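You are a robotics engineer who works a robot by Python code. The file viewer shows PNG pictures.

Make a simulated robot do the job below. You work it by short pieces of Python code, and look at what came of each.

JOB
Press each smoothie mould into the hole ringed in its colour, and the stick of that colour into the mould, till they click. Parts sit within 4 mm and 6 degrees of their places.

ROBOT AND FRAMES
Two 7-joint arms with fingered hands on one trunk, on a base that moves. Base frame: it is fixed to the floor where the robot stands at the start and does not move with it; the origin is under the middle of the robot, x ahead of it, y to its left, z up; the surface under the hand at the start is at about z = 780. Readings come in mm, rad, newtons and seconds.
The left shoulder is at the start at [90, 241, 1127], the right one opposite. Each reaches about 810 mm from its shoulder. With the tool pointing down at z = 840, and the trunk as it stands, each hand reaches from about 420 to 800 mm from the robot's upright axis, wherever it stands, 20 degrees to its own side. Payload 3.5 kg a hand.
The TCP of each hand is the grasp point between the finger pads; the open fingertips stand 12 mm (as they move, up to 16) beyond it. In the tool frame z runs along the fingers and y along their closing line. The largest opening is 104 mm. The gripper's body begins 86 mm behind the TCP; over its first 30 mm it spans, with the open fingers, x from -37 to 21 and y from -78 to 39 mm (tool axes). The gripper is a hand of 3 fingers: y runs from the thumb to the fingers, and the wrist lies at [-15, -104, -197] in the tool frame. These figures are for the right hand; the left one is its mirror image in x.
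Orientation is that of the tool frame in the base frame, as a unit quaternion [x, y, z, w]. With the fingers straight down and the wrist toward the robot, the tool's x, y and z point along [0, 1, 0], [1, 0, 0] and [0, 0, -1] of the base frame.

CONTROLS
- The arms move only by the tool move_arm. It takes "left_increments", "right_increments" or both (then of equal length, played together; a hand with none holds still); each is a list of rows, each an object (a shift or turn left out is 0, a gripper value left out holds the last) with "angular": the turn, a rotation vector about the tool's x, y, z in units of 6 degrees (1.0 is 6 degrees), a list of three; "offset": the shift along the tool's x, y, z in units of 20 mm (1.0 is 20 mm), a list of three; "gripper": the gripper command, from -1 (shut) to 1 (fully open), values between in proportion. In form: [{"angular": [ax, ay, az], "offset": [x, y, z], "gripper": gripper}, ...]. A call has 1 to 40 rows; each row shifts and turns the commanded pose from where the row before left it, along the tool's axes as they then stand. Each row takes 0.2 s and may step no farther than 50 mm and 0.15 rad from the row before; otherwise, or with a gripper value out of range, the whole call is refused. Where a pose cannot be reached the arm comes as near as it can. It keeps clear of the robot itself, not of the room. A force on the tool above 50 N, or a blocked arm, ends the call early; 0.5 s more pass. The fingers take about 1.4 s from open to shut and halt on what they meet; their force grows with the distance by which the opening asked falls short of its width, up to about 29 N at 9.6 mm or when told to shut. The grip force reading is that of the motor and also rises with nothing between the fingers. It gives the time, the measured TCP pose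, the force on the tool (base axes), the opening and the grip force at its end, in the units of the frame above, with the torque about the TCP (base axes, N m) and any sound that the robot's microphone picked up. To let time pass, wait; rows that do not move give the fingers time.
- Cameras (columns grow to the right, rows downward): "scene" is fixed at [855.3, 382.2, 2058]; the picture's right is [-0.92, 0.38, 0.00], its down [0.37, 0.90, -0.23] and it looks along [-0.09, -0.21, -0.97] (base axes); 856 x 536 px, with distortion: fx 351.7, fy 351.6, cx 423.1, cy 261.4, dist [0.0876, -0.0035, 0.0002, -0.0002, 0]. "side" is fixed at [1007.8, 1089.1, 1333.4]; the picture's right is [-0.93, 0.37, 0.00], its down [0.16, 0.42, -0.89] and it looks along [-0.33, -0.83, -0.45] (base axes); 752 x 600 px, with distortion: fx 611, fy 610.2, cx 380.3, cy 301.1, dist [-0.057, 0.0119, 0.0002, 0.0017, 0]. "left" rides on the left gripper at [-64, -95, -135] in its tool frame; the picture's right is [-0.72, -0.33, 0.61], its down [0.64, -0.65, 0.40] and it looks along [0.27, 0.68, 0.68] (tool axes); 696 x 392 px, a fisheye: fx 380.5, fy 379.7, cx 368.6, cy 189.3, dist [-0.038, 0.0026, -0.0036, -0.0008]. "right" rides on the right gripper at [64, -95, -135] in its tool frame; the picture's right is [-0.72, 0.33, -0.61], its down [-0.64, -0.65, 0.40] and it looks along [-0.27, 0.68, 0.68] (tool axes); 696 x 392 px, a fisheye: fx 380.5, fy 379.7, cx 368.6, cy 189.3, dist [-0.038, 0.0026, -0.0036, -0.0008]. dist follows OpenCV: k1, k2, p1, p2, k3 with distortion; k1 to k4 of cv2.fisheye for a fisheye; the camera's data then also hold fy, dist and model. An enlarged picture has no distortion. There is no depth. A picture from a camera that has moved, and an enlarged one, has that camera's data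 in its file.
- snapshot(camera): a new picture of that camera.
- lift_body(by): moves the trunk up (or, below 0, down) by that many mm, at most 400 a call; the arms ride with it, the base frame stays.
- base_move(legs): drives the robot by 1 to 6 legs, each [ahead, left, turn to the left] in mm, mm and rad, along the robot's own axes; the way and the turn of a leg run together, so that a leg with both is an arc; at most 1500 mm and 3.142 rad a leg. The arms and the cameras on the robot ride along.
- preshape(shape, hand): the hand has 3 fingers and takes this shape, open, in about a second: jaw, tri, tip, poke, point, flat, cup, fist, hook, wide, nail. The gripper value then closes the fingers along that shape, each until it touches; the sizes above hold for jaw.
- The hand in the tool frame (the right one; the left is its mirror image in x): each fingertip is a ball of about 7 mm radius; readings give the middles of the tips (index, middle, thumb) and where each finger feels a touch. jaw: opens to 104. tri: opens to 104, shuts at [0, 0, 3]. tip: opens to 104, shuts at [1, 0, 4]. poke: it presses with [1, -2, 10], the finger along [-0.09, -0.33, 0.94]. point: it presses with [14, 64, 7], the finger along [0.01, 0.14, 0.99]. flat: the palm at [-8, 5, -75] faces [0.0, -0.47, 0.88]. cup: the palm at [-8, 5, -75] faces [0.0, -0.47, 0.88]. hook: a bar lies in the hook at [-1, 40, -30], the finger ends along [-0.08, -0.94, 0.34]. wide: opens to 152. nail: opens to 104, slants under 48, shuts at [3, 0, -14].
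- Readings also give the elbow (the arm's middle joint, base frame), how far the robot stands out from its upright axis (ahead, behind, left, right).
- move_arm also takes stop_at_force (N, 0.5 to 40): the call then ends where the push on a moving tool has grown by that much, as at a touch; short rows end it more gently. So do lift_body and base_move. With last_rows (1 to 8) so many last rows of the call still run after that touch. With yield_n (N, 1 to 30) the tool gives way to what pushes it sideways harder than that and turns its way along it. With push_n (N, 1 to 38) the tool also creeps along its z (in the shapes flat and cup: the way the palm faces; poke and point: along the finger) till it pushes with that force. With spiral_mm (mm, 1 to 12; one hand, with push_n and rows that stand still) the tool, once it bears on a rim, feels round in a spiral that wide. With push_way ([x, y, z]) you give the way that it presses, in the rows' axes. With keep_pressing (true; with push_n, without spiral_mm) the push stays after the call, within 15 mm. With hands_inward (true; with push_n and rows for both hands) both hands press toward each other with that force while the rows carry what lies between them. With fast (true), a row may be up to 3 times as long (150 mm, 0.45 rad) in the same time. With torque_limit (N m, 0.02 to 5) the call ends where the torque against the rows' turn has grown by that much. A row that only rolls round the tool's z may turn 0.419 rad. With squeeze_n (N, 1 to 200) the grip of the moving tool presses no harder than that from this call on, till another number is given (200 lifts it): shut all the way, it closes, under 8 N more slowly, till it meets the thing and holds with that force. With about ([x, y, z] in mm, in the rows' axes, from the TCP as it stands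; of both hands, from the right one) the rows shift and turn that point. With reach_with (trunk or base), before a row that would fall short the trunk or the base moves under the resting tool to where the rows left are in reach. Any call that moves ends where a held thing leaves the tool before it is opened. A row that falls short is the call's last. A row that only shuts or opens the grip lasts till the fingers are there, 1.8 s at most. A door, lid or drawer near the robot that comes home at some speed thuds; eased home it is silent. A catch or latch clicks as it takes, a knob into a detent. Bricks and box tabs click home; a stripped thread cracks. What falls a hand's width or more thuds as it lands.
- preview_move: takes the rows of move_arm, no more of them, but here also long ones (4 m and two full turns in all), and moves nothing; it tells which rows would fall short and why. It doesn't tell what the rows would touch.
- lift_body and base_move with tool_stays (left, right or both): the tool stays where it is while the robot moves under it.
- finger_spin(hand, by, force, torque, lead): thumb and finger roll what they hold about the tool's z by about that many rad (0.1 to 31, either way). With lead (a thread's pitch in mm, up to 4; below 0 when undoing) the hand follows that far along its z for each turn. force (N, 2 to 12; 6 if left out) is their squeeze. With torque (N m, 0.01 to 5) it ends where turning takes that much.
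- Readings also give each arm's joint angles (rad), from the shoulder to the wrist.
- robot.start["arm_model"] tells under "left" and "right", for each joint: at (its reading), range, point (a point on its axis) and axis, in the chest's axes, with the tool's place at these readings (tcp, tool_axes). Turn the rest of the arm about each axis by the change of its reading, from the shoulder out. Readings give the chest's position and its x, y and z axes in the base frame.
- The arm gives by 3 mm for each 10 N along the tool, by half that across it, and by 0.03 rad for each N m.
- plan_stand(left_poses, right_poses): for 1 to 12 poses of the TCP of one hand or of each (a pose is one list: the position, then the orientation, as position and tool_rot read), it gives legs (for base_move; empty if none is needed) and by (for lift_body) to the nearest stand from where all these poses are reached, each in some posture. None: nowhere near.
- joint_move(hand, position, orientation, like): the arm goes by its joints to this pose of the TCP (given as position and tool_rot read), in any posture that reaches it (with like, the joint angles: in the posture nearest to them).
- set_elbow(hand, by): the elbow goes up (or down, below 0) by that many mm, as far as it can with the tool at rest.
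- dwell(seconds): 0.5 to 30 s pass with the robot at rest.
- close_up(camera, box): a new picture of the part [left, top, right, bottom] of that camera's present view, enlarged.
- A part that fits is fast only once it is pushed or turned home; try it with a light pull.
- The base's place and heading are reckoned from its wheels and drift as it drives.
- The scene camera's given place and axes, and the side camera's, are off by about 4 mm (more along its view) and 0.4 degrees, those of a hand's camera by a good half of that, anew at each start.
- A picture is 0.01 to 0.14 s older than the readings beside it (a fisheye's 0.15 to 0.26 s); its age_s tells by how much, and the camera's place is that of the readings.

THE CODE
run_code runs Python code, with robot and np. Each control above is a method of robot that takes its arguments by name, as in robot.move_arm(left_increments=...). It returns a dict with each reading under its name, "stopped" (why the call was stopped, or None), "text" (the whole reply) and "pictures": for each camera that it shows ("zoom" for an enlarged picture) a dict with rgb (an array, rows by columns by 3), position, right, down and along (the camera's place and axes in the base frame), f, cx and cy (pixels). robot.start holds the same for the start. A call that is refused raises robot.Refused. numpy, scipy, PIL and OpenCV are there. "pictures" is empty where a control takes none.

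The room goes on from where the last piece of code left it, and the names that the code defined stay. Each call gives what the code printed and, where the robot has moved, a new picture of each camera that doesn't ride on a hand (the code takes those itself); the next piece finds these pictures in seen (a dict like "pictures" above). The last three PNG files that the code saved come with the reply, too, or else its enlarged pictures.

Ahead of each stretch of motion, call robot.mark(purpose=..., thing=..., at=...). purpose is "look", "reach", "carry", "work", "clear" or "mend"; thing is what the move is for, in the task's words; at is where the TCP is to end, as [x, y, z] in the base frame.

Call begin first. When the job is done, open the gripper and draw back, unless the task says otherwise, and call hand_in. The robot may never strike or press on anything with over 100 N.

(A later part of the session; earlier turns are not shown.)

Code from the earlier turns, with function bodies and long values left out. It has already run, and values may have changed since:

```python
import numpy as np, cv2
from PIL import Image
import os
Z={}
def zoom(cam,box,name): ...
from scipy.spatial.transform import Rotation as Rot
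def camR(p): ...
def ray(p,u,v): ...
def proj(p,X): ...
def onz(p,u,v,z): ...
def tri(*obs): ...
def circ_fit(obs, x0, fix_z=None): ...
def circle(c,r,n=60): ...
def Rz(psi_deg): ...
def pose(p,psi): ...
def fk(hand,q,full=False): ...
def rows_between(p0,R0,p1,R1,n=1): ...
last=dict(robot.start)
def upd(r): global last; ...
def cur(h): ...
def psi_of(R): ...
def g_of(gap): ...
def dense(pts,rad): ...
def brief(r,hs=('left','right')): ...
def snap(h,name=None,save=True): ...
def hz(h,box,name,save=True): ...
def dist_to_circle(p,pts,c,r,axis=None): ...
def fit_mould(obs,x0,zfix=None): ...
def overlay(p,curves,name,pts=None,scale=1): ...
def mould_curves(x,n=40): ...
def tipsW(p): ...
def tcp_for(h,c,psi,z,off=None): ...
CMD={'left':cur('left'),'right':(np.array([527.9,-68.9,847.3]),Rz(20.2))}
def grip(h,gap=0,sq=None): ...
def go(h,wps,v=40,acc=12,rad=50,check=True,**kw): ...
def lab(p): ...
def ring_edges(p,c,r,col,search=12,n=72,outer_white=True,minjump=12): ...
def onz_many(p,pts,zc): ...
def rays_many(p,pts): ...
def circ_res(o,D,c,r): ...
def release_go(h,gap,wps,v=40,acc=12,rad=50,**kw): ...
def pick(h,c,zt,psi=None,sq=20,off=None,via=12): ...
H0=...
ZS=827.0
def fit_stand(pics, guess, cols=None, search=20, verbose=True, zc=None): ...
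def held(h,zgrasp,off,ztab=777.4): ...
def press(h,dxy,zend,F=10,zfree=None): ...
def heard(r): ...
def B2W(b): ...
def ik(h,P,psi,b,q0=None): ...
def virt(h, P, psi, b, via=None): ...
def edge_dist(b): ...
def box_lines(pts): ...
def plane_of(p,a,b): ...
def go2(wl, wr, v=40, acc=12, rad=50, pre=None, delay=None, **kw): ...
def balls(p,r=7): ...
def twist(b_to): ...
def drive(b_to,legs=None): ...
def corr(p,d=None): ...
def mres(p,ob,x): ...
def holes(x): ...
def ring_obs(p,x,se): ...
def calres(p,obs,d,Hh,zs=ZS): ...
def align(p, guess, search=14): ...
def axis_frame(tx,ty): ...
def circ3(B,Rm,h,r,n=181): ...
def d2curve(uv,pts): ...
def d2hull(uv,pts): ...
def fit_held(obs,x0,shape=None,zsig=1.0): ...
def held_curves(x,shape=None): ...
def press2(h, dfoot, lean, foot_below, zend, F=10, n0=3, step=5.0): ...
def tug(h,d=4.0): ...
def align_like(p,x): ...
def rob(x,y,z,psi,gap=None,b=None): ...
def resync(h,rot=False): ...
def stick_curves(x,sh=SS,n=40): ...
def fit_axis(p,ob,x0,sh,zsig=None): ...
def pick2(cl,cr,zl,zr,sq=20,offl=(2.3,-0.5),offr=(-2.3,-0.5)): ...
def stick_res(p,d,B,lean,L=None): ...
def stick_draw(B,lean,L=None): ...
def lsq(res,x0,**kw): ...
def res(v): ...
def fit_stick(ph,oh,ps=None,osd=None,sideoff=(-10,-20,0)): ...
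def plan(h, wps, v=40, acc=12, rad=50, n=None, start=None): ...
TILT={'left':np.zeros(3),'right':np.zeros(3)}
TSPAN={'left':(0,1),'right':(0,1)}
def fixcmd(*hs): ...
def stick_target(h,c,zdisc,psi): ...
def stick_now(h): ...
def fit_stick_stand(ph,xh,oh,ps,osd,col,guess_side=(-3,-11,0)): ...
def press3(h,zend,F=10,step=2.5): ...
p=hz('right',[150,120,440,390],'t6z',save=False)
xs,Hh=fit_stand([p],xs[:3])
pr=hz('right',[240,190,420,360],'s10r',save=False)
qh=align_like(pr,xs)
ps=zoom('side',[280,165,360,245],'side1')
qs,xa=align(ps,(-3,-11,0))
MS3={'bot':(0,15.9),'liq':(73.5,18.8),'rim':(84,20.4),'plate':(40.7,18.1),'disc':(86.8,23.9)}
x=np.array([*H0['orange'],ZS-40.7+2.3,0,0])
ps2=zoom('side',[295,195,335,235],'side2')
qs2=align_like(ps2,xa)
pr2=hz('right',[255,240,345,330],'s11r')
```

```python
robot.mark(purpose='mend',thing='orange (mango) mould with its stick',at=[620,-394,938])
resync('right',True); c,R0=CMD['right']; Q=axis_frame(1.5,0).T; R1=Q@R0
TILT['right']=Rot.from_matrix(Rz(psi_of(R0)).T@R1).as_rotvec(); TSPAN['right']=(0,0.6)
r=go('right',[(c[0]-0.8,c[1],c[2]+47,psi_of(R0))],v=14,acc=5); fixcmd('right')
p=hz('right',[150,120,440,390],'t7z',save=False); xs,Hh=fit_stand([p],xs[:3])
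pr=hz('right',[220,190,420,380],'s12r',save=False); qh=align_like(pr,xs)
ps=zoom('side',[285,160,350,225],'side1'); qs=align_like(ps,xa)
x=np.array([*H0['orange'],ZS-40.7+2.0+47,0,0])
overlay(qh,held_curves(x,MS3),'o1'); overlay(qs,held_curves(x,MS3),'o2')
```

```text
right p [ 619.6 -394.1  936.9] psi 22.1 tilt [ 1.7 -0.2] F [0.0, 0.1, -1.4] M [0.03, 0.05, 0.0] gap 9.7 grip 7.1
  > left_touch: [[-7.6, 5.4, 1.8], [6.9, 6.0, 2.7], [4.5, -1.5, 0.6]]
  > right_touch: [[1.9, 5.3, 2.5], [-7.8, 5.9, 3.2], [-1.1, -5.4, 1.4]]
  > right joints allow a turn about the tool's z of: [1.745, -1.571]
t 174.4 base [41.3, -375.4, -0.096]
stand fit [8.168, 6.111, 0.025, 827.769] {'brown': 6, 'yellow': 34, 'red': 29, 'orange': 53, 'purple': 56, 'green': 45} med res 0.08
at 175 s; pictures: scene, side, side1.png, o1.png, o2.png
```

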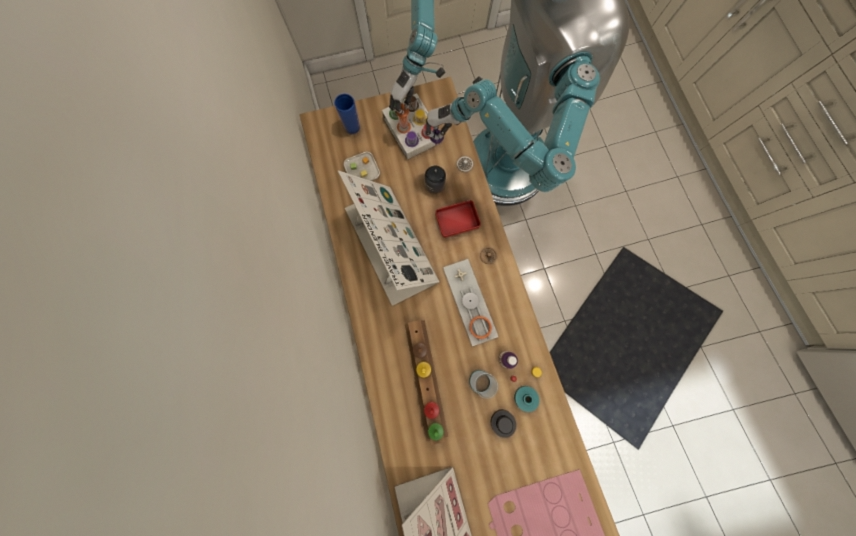

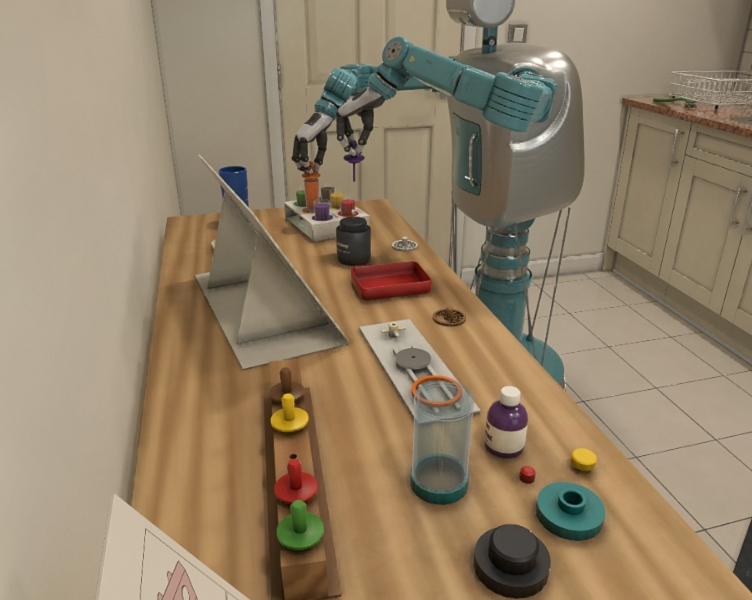

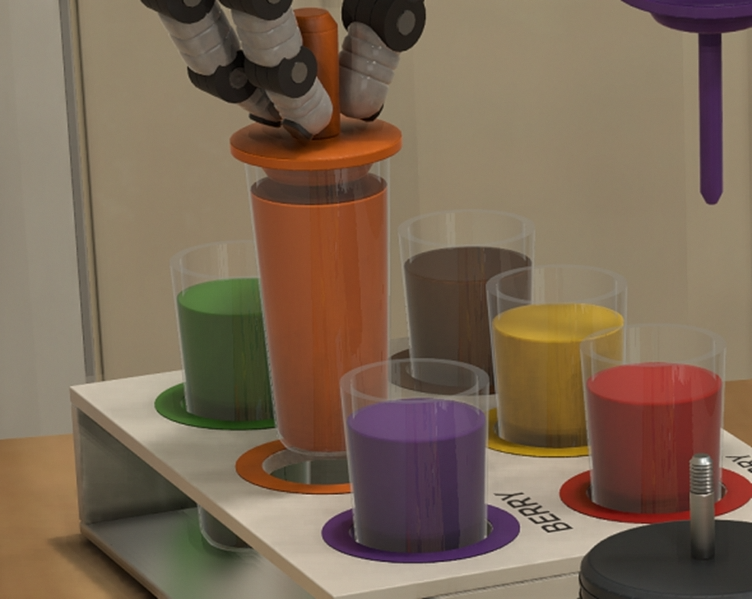

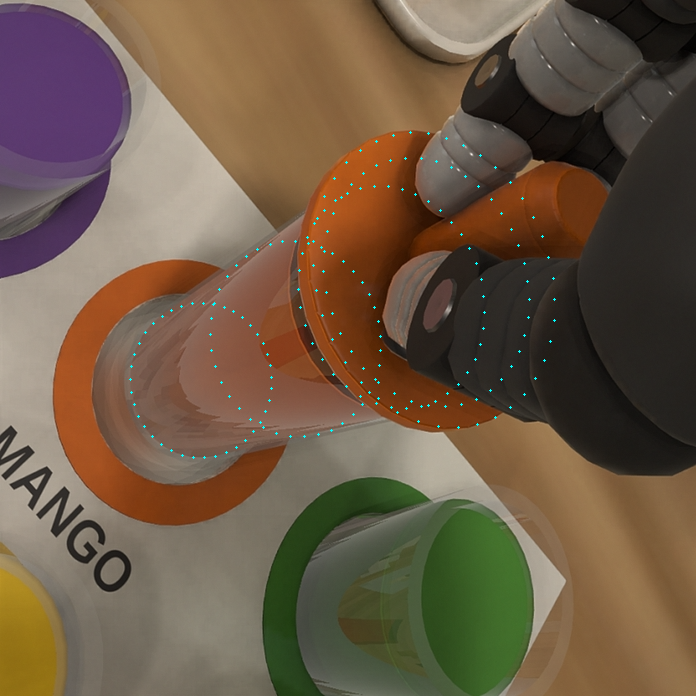

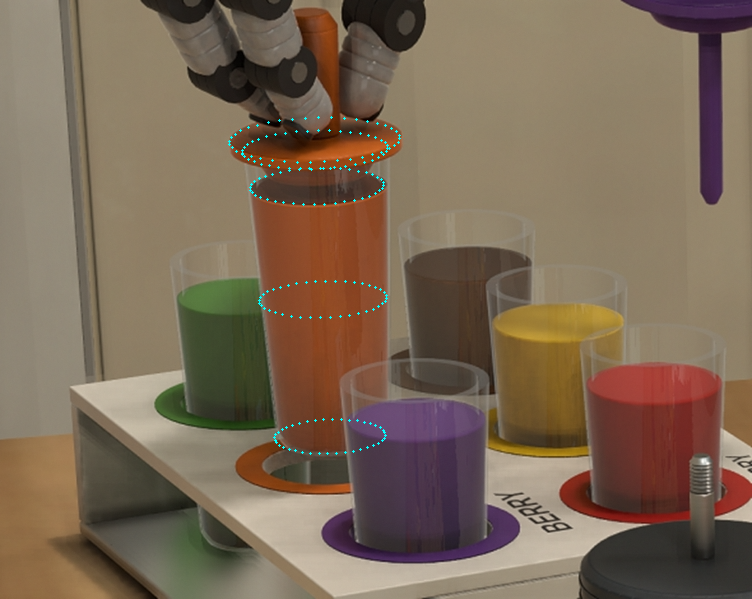

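```python
robot.mark(purpose='work',thing='orange (mango) mould with its stick into the mango hole',at=[620,-394,888])
r=press3('right',876,14,step=5.)
zoom('side',[290,170,340,215],'side1'); print(last['right_fingertips'])
```

```text
STOPPED: stopped in row 13 (right hand): the force on the tool changed by as much as was asked; the commanded pose now lies on the row's line, as far along as the tool got
right p [ 619.2 -393.9  889.4] psi 22.1 tilt [ 1.7 -0.3] F [-0.6, -0.5, 2.2] M [-0.03, -0.04, -0.03] gap 9.7 grip 7.5
  > left_touch: [[-7.5, 5.2, 2.3], [6.8, 4.7, 3.2], [4.2, -2.0, 1.0]]
  > right_touch: [[2.3, 5.2, 3.5], [-7.8, 4.4, 2.7], [-1.7, -6.5, 1.6]]
  > right joints allow a turn about the tool's z of: [1.571, -1.571]
  > stopped in row 13 (right hand): the force on the tool changed by as much as was asked; the commanded pose now lies on the row's line, as far along as the tool got
t 177.9 base [41.3, -375.4, -0.096]
[[6.0, 8.8, 3.7], [-11.9, 8.8, 2.8], [-0.6, -12.2, 2.7]]
at 178 s; pictures: scene, side, side1.png
```

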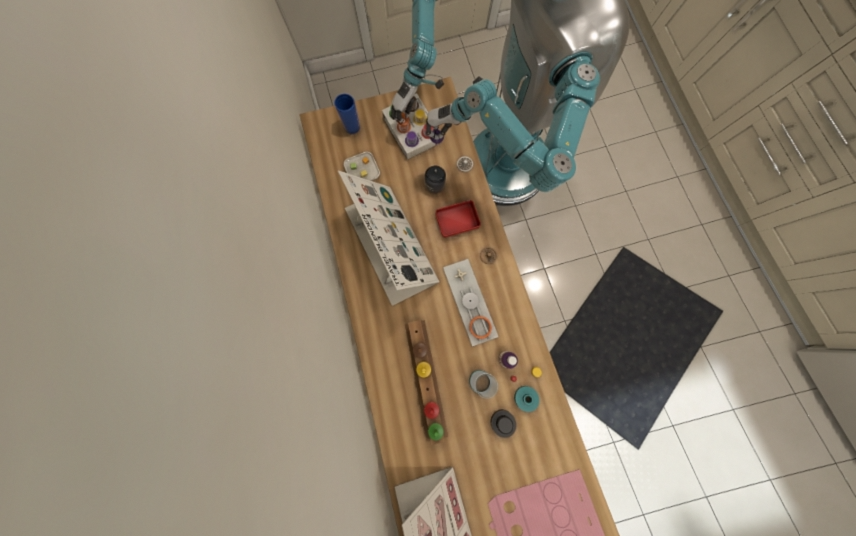

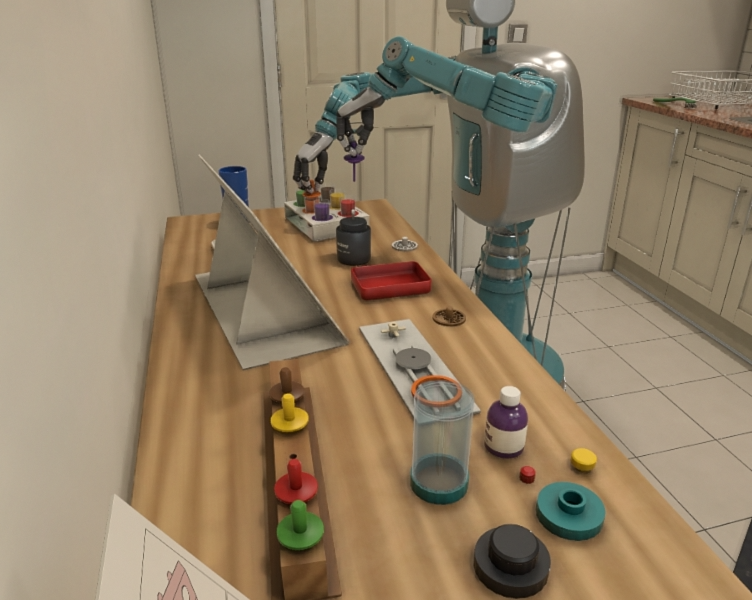

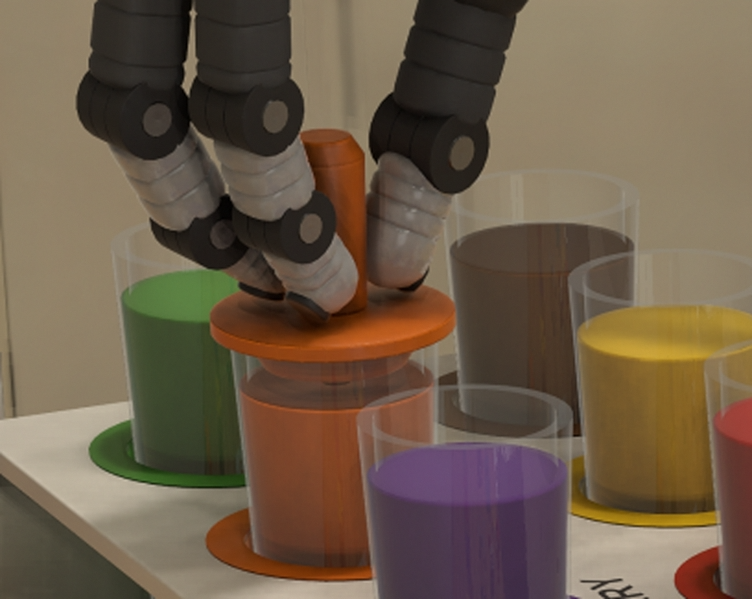

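```python
def push(h,F,n=6,**kw):
    r=upd(robot.move_arm(**{h+'_increments':[{'offset':[0,0,0]}]*n},push_n=F,**kw)); brief(r,(h,)); print(last[h+'_fingertips']); return r
r=push('right',22,5)
zoom('side',[290,170,340,215],'side1')
```

```text
right p [ 619.1 -393.6  887.4] psi 22.3 tilt [2.  0.1] F [-2.6, -0.7, 21.9] M [-0.1, 0.24, 0.03] gap 9.0 grip 7.6
  > left_mean force: [0.22, 0.01, -0.18]
  > left_touch: [[-7.2, 4.4, 2.1], [6.7, 5.1, 3.5], [4.4, -2.9, 1.1]]
  > right_mean force: [-2.71, -0.8, 15.67]
  > right_touch: [[1.9, 5.3, 2.7], [-8.3, 5.2, 3.0], [1.7, -12.6, 7.8]]
  > right joints allow a turn about the tool's z of: [1.571, -1.571]
t 179.1 base [41.3, -375.4, -0.096]
[[6.0, 9.1, 3.9], [-11.9, 8.8, 2.8], [-0.6, -12.2, 2.7]]
at 179 s; pictures: scene, side, side1.png
```

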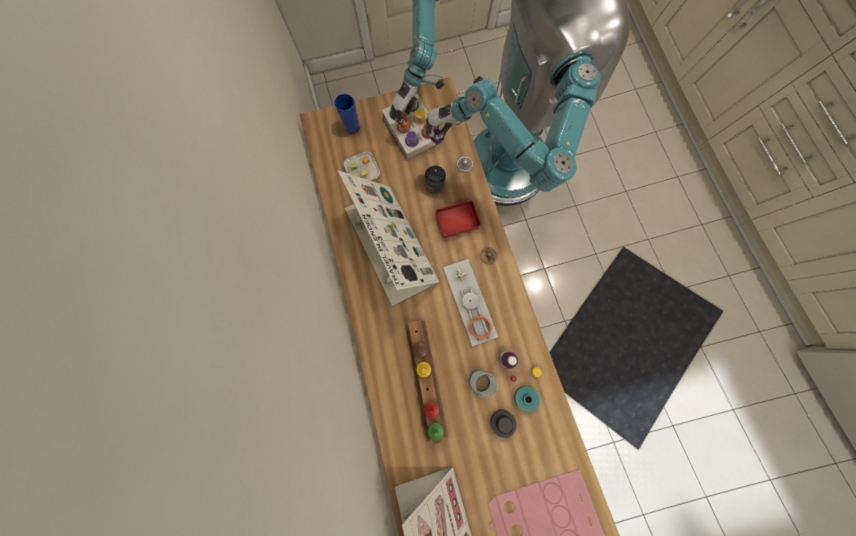

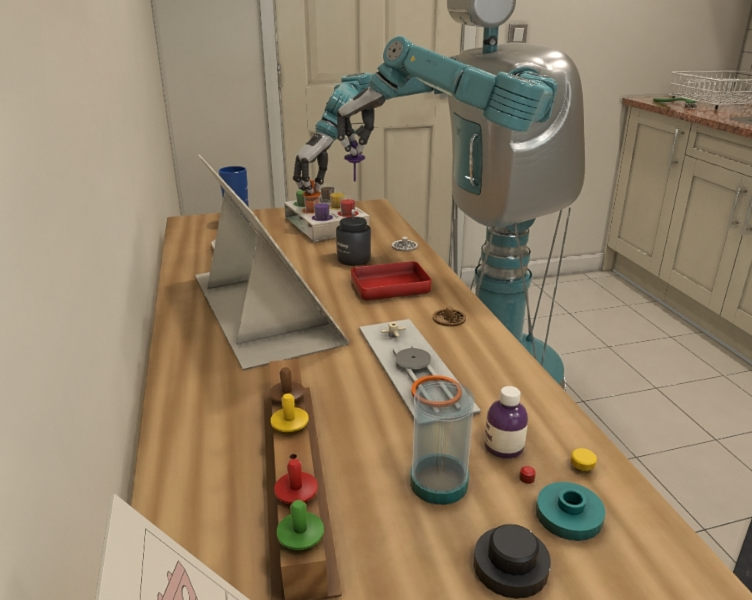

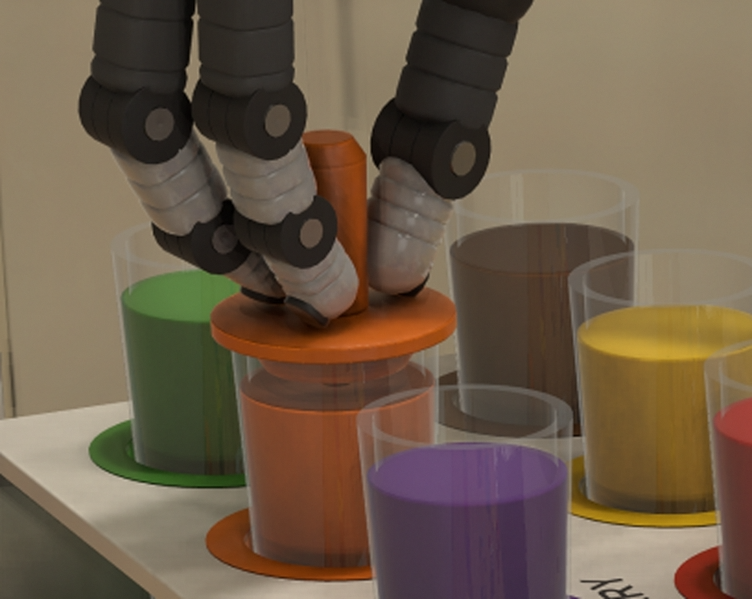

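```python
def lift_rows(h,d,n,hold=3):
    o=[float(v) for v in CMD[h][1].T@np.array([0,0,d/n/20])]
    r=upd(robot.move_arm(**{h+'_increments':[{'offset':o}]*n+[{'offset':[0,0,0]}]*hold})); brief(r,(h,)); return r
r=lift_rows('right',9.5,4)
zoom('side',[290,170,340,215],'side1')
```

```text
right p [ 620.  -394.3  887. ] psi 22.2 tilt [ 1.6 -0.3] F [-0.4, -0.2, 4.7] M [0.01, 0.01, 0.02] gap 9.1 grip 5.4
  > left_mean force: [-0.03, -0.57, -0.42]
  > left_touch: [[-7.2, 5.1, 2.2], [7.4, 5.1, 3.8], [3.9, -1.8, 0.7]]
  > right_mean force: [-1.07, 0.08, 5.02]
  > right_touch: [[3.3, 4.6, 2.3], [-7.0, 5.7, 3.3], [0.1, -7.8, 4.1]]
  > right joints allow a turn about the tool's z of: [1.571, -1.571]
t 180.7 base [41.3, -375.4, -0.096]
at 181 s; pictures: scene, side, side1.png
```

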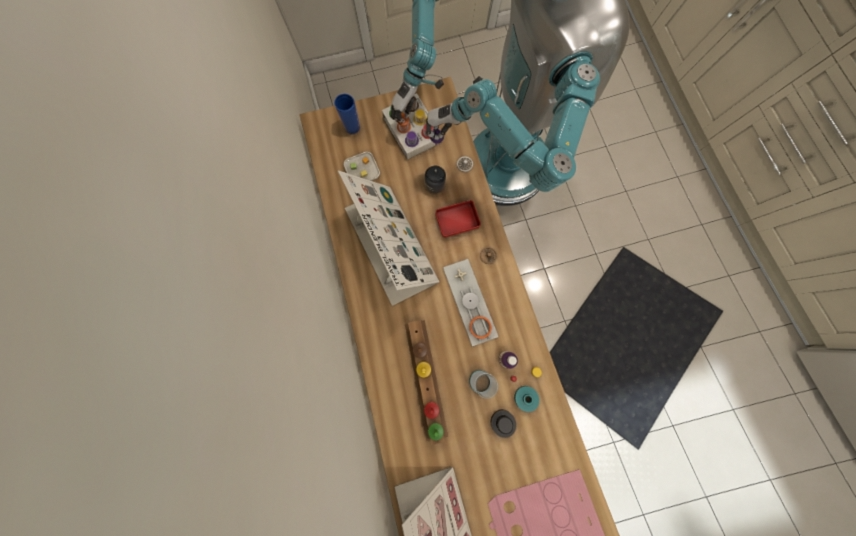

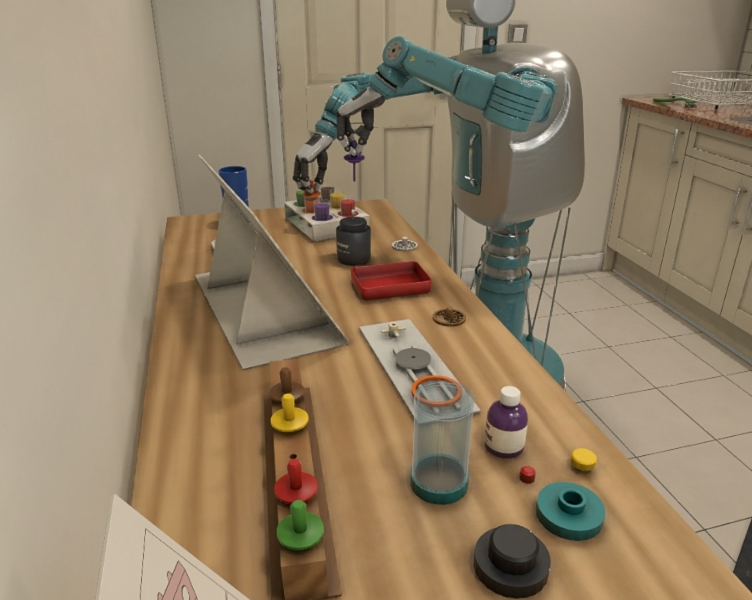

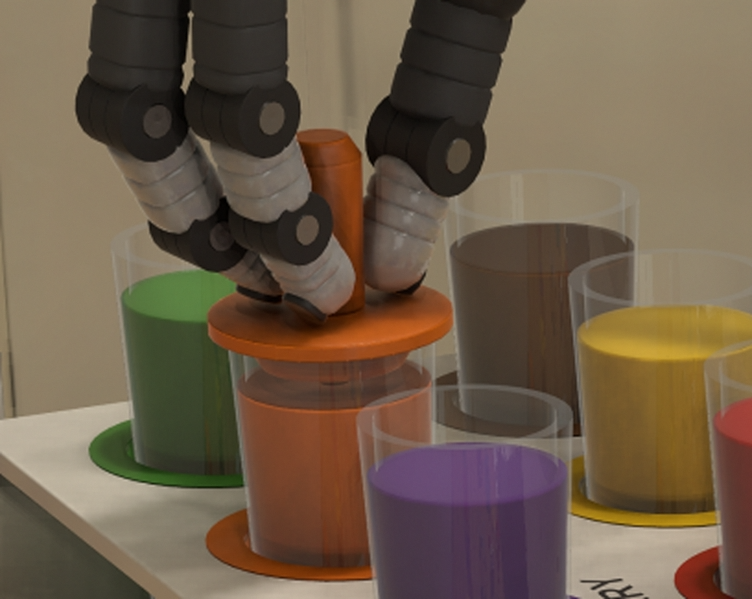

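```python
r=lift_rows('right',5.0,2)
zoom('side',[290,170,340,215],'side1')
```

```text
right p [ 619.1 -393.4  890. ] psi 22.0 tilt [ 1.6 -0.4] F [-0.4, 0.3, -0.4] M [-0.04, -0.02, 0.0] gap 9.1 grip 6.3
  > left_mean force: [0.19, 0.07, -0.05]
  > left_touch: [[-6.8, 4.4, 2.7], [7.5, 5.1, 2.8], [4.0, -2.3, 0.5]]
  > right_mean force: [-0.05, 0.03, -0.41]
  > right_touch: [[2.7, 5.1, 3.1], [-7.2, 6.4, 3.4], [-1.0, -5.3, 2.8]]
  > right joints allow a turn about the tool's z of: [1.745, -1.571]
t 181.8 base [41.3, -375.4, -0.096]
at 182 s; pictures: scene, side, side1.png
```

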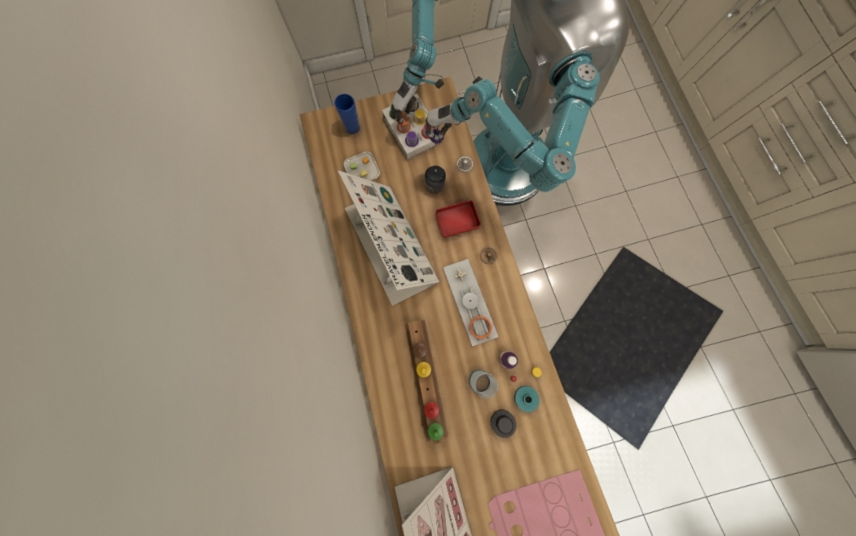

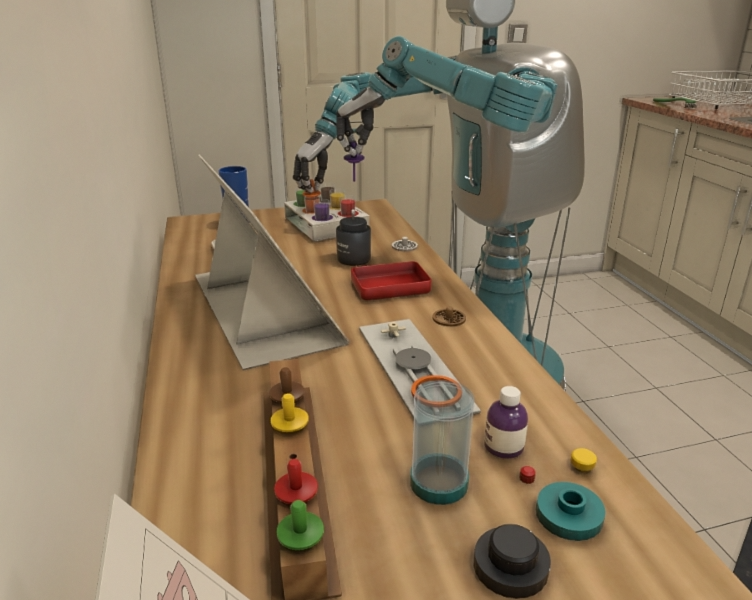

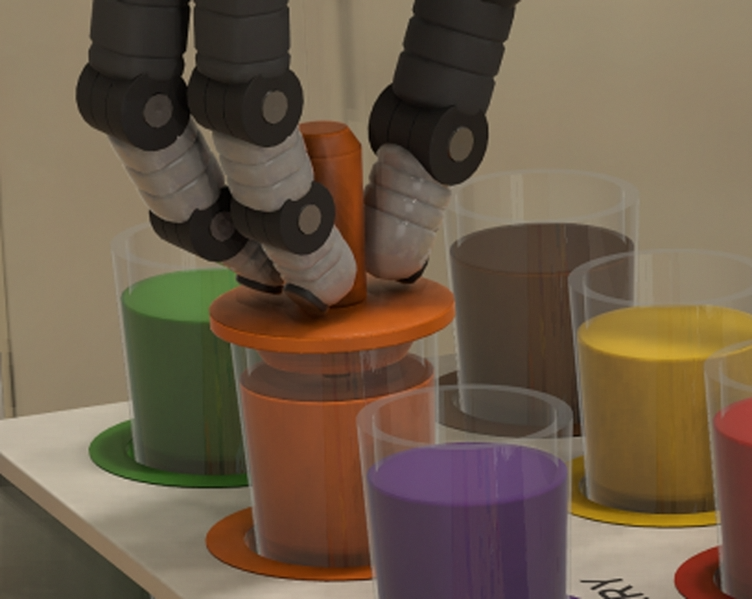

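```python
import glob
print(os.getcwd()); fs=sorted(glob.glob('*')); print(len(fs),fs[-60:])
```

```text
/workdir/runs/start0
54 ['d_green.png', 'd_mid.png', 'd_rack.png', 'd_red.png', 'd_stand.png', 'd_stand2.png', 'd_stick.png', 'diff.png', 'h0left.png', 'h0right.png', 'now.json', 'o1.png', 'o2.png', 'o3.png', 'p1z.png', 'pics', 'printed.txt', 'r3z.png', 'r4z.png', 's11r.png', 's4l.png', 's4r.png', 's5l.png', 's5r.png', 's6l.png', 's7r.png', 's_far.png', 's_mid.png', 's_rack.png', 's_redbrown.png', 's_stand.png', 's_stick.png', 'sc1.png', 'side1.png', 'side2.png', 'sign1.png', 'sign2.png', 'w1.png', 'w2.png', 'w3.png', 'y1.png', 'y1z.png', 'y2.png', 'y2z.png', 'y3z.png', 'y4z.png', 'y5.png', 'y5z.png', 'y7z.png', 'y_scene.png', 'y_side.png', 'y_side2.png', 'y_side3.png', 'y_side4.png']
at 182 s; pictures: none, as the robot has not moved
```

```python
fs=sorted(glob.glob('pics/*')); print(len(fs))
for f in fs[-110:]:
    if f.endswith('.png') and 'zoom' in f: print(f,Image.open(f).size,end='; ')
```

```text
482
pics/282_zoom.png (696, 696); pics/283_zoom.png (696, 696); pics/284_zoom.png (752, 599); pics/287_zoom.png (696, 696); pics/288_zoom.png (696, 696); pics/289_zoom.png (752, 599); pics/294_zoom.png (752, 599); pics/295_zoom.png (696, 696); pics/297_zoom.png (696, 696); pics/298_zoom.png (752, 599); pics/299_zoom.png (856, 537); pics/300_zoom.png (696, 696); pics/304_zoom.png (696, 696); pics/305_zoom.png (752, 599); pics/308_zoom.png (696, 696); pics/309_zoom.png (752, 599); pics/314_zoom.png (752, 599); pics/317_zoom.png (752, 599); pics/319_zoom.png (696, 696); pics/320_zoom.png (696, 696); pics/321_zoom.png (752, 599); pics/322_zoom.png (752, 599); pics/323_zoom.png (696, 696); pics/326_zoom.png (696, 696); pics/327_zoom.png (696, 696); pics/328_zoom.png (752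, 599); pics/331_zoom.png (752, 599); pics/334_zoom.png (752, 599); pics/337_zoom.png (752, 599); pics/340_zoom.png (752, 599);
at 182 s; pictures: none, as the robot has not moved
```

```python
pa=robot.close_up(camera='side',box=[275,155,365,240])['pictures']['zoom']; pb=robot.close_up(camera='side',box=[290,170,340,215])['pictures']['zoom']
def warp(img,ps,pd):
    s=pd['f']/ps['f']; M_=np.array([[s,0,pd['cx']-s*ps['cx']],[0,s,pd['cy']-s*ps['cy']]]); return cv2.warpAffine(img,M_,(752,599),flags=cv2.INTER_CUBIC)
A=warp(np.array(Image.open('pics/284_zoom.png').convert('RGB')),pa,pb); Bm=np.array(Image.open('pics/334_zoom.png').convert('RGB')); Cm=pb['rgb']
im=np.hstack([cv2.resize(X[320:599,190:460],None,fx=1.8,fy=1.8,interpolation=cv2.INTER_CUBIC) for X in (A,Bm,Cm)])
Image.fromarray(im).save('cmp.png')
for X in (A,Bm,Cm):
    prof=X[385:425,300:345].astype(float).mean(1).sum(1); print(np.argmax(np.convolve(prof,[-1,-1,0,4,0,-1,-1],'same')[4:-4])+389)
```

```text
419
412
403
at 182 s; pictures: cmp.png
```

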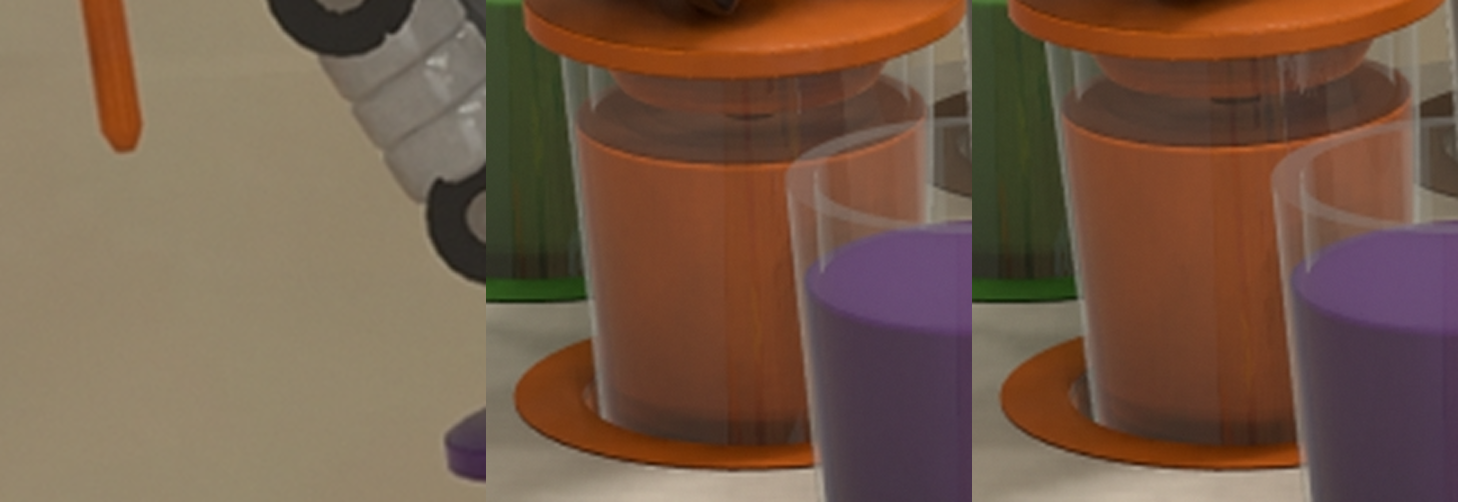

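```python
A=warp(np.array(Image.open('pics/289_zoom.png').convert('RGB')),pa,pb)
im=np.hstack([cv2.resize(X[320:599,190:460],None,fx=1.8,fy=1.8,interpolation=cv2.INTER_CUBIC) for X in (A,Bm,Cm)])
Image.fromarray(im).save('cmp.png')
```

```text
at 182 s; pictures: cmp.png
```

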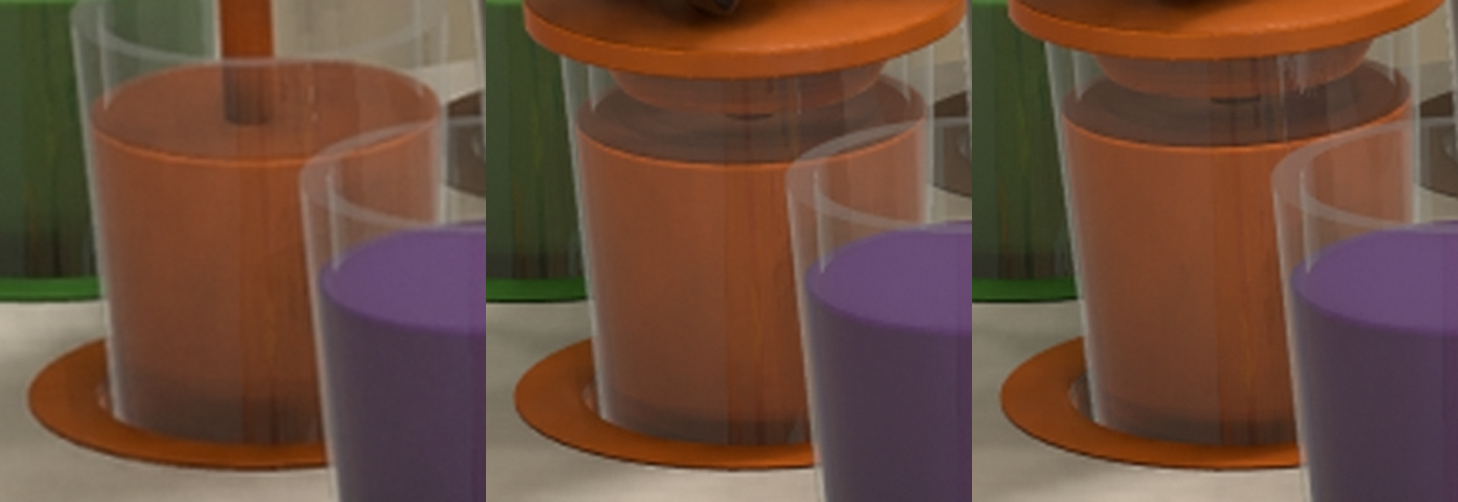

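```python
hc=np.array([619.4,-396.3])
g=tcp_for('right',hc,46,853.5,(-2.2,-2.0))
robot.mark(purpose='mend',thing='orange (mango) mould',at=list(g[:3]))
resync('right',True); TSPAN['right']=(0,0.5)
r=release_go('right',64,[(g[0],g[1],886,46),g],v=16,acc=6,rad=8); fixcmd('right')
pr=hz('right',[230,150,440,360],'s13r')
zoom('side',[290,170,340,215],'side1'); zoom('scene',[380,95,440,155],'sc1')
```

```text
right p [ 620.1 -393.7  852.2] psi 46.3 tilt [0.1 0.2] F [0.4, -0.5, 0.0] M [0.02, 0.01, 0.02] gap 61.9 grip 0.1
  > left_touch: [[-6.2, 5.5, 1.7], [6.6, 5.3, 2.6], [4.5, -2.2, 1.1]]
  > right joints allow a turn about the tool's z of: [2.094, -1.047]
t 185.4 base [41.3, -375.4, -0.096]
at 185 s; pictures: scene, side, s13r.png, side1.png, sc1.png
```

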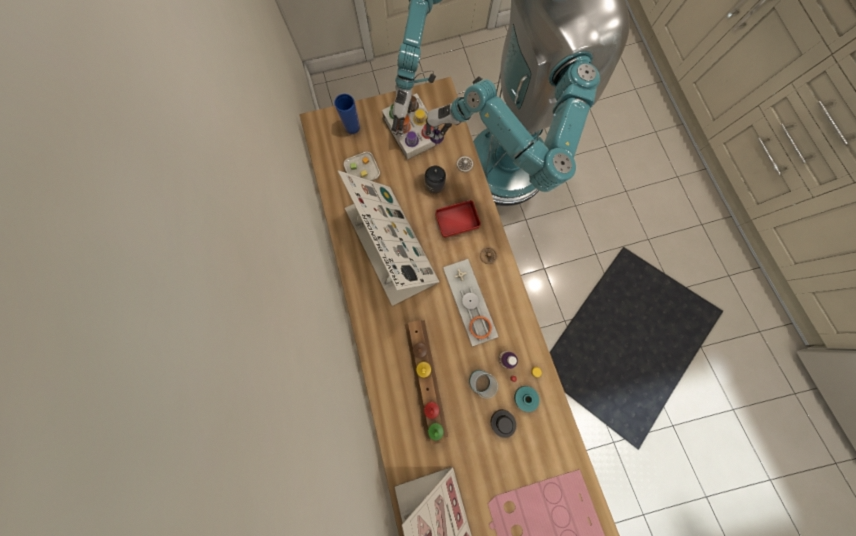

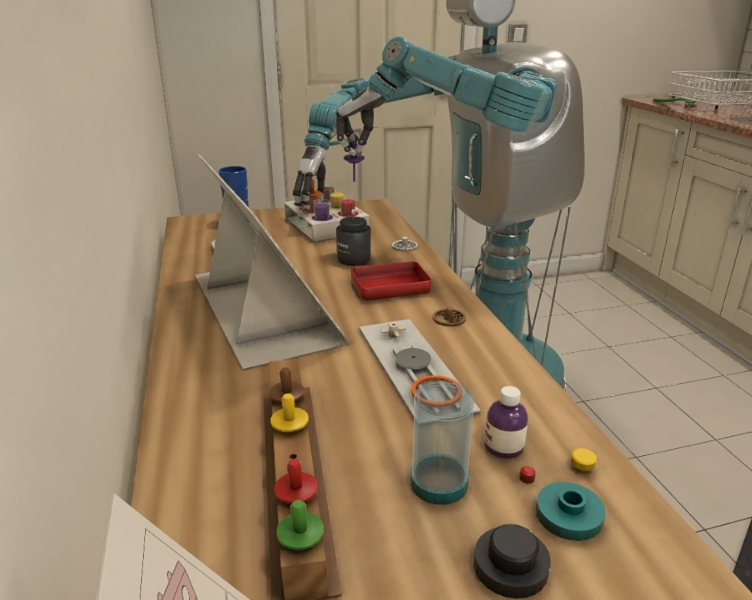

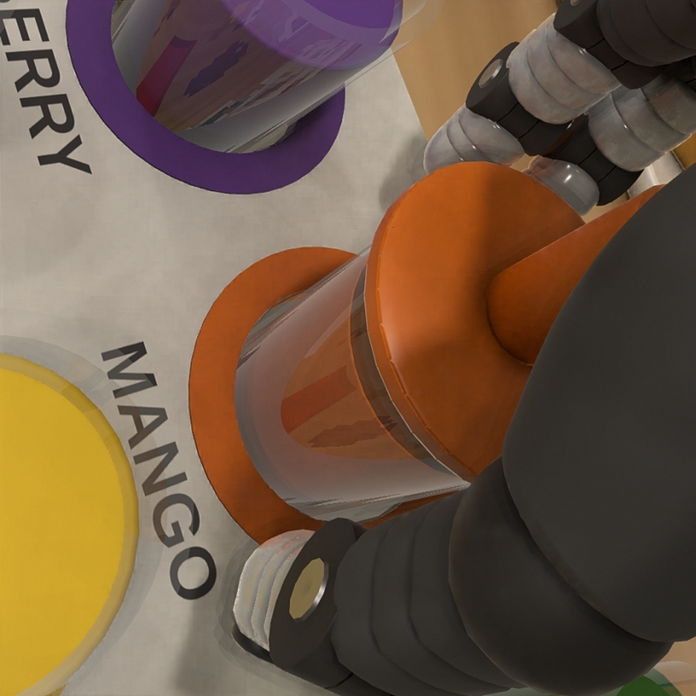

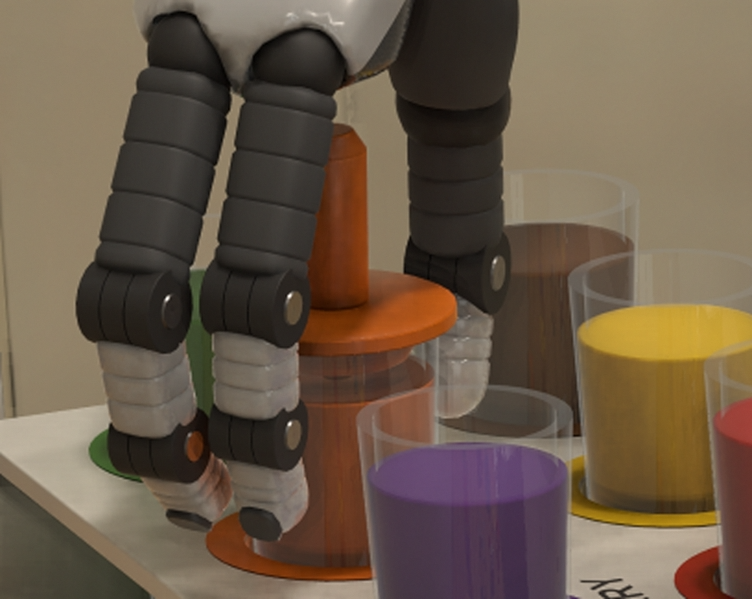

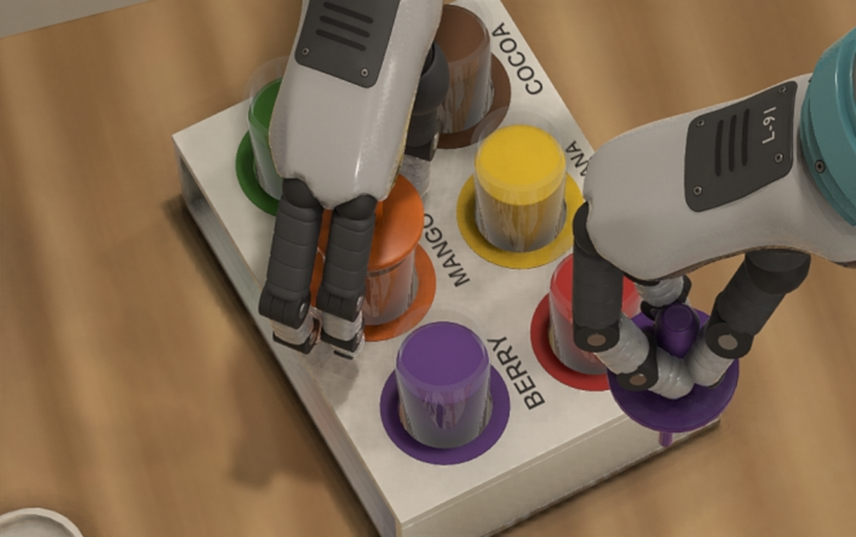

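```python
r=grip('right',0,18)
robot.mark(purpose='work',thing='orange (mango) mould into the mango hole',at=[620,-393.7,850])
if not heard(r): r=press3('right',838,12,step=5.)
zoom('side',[290,170,340,215],'side1'); print(last['right_fingertips'])
```

```text
right p [ 620.2 -393.5  852.5] psi 46.3 tilt [0.1 0.3] F [0.1, 0.7, -0.6] M [-0.03, 0.02, 0.0] gap 31.1 grip 12.7
  > left_mean force: [-0.22, -0.09, -0.09]
  > left_touch: [[-6.8, 4.5, 2.3], [6.5, 4.9, 2.7], [3.9, -2.1, 1.0]]
  > right_mean force: [0.09, -0.09, 0.04]
  > right_touch: [[4.7, 17.6, 2.2], [-9.7, 17.4, 3.4], [0.2, -19.2, 1.8]]
  > right joints allow a turn about the tool's z of: [2.094, -1.047]
t 187.5 base [41.3, -375.4, -0.096]
[[5.9, 21.9, 4.2], [-11.8, 22.0, 4.1], [0.3, -23.4, 3.4]]
STOPPED: stopped in row 3 (right hand): the force on the tool changed by as much as was asked; the commanded pose now lies on the row's line, as far along as the tool got
right p [ 619.2 -394.1  850.3] psi 46.2 tilt [0.5 0.4] F [-1.8, -1.4, 3.4] M [-0.01, -0.02, 0.05] gap 30.4 grip 17.9
  > left_touch: [[-6.9, 5.0, 2.5], [7.0, 4.8, 3.1], [3.9, -1.8, 0.0]]
  > right_touch: [[3.6, 15.4, 3.1], [-9.8, 15.9, 3.6], [0.0, -20.3, 3.1]]
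  > right joints allow a turn about the tool's z of: [2.094, -1.047]
  > heard: snap
  > stopped in row 3 (right hand): the force on the tool changed by as much as was asked; the commanded pose now lies on the row's line, as far along as the tool got
t 188.8 base [41.3, -375.4, -0.096]
[[5.7, 20.8, 3.6], [-11.6, 20.4, 4.5], [0.6, -24.8, 3.6]]
at 189 s; pictures: scene, side, side1.png
```

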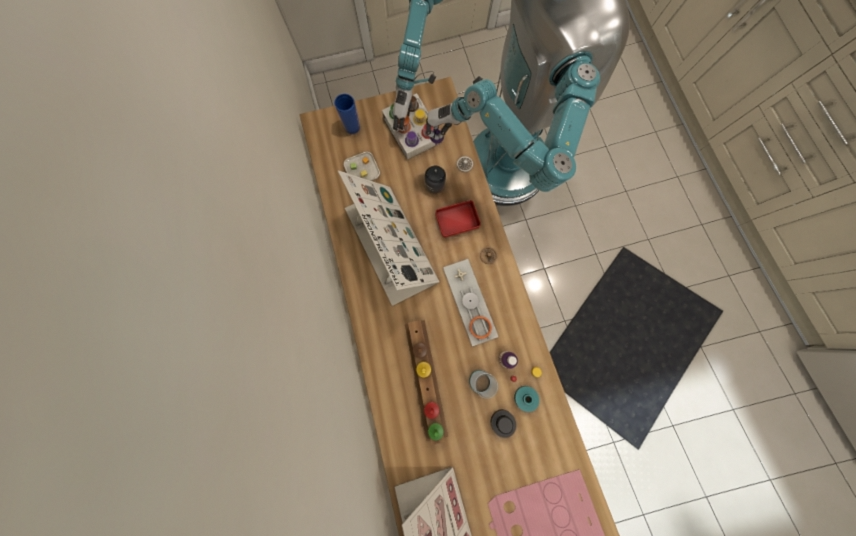

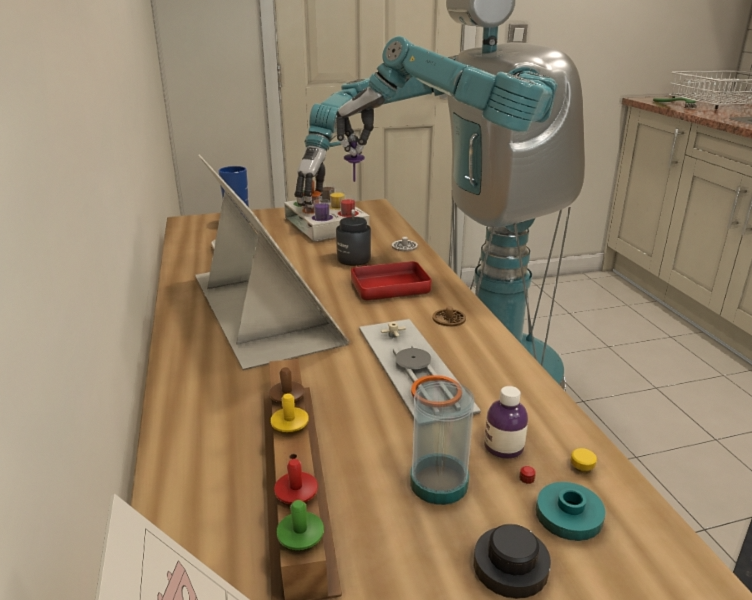

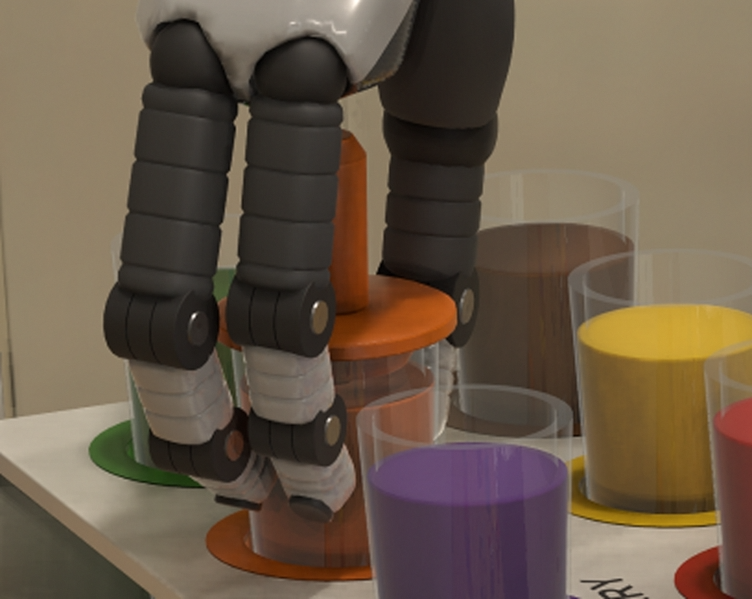

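```python
r=tug('right',4.5)
pl=corr(hz('left',[317,190,497,360],'s7l'))
```

```text
right p [ 619.2 -395.4  851. ] psi 46.2 tilt [-0.2  0.2] F [1.7, -1.2, 0.1] M [0.02, -0.05, -0.04] gap 31.0 grip 12.9
  > left_mean force: [0.04, -0.34, -0.15]
  > left_touch: [[-6.9, 4.8, 1.9], [6.0, 5.0, 2.8], [3.2, -1.8, 1.1]]
  > right_mean force: [1.63, -0.29, 0.06]
  > right_touch: [[3.8, 17.0, 3.0], [-7.9, 17.4, 3.8], [0.3, -20.2, 2.3]]
  > right joints allow a turn about the tool's z of: [2.094, -1.047]
t 189.8 base [41.3, -375.4, -0.096]
rose 0.7
at 190 s; pictures: scene, side, s7l.png
```

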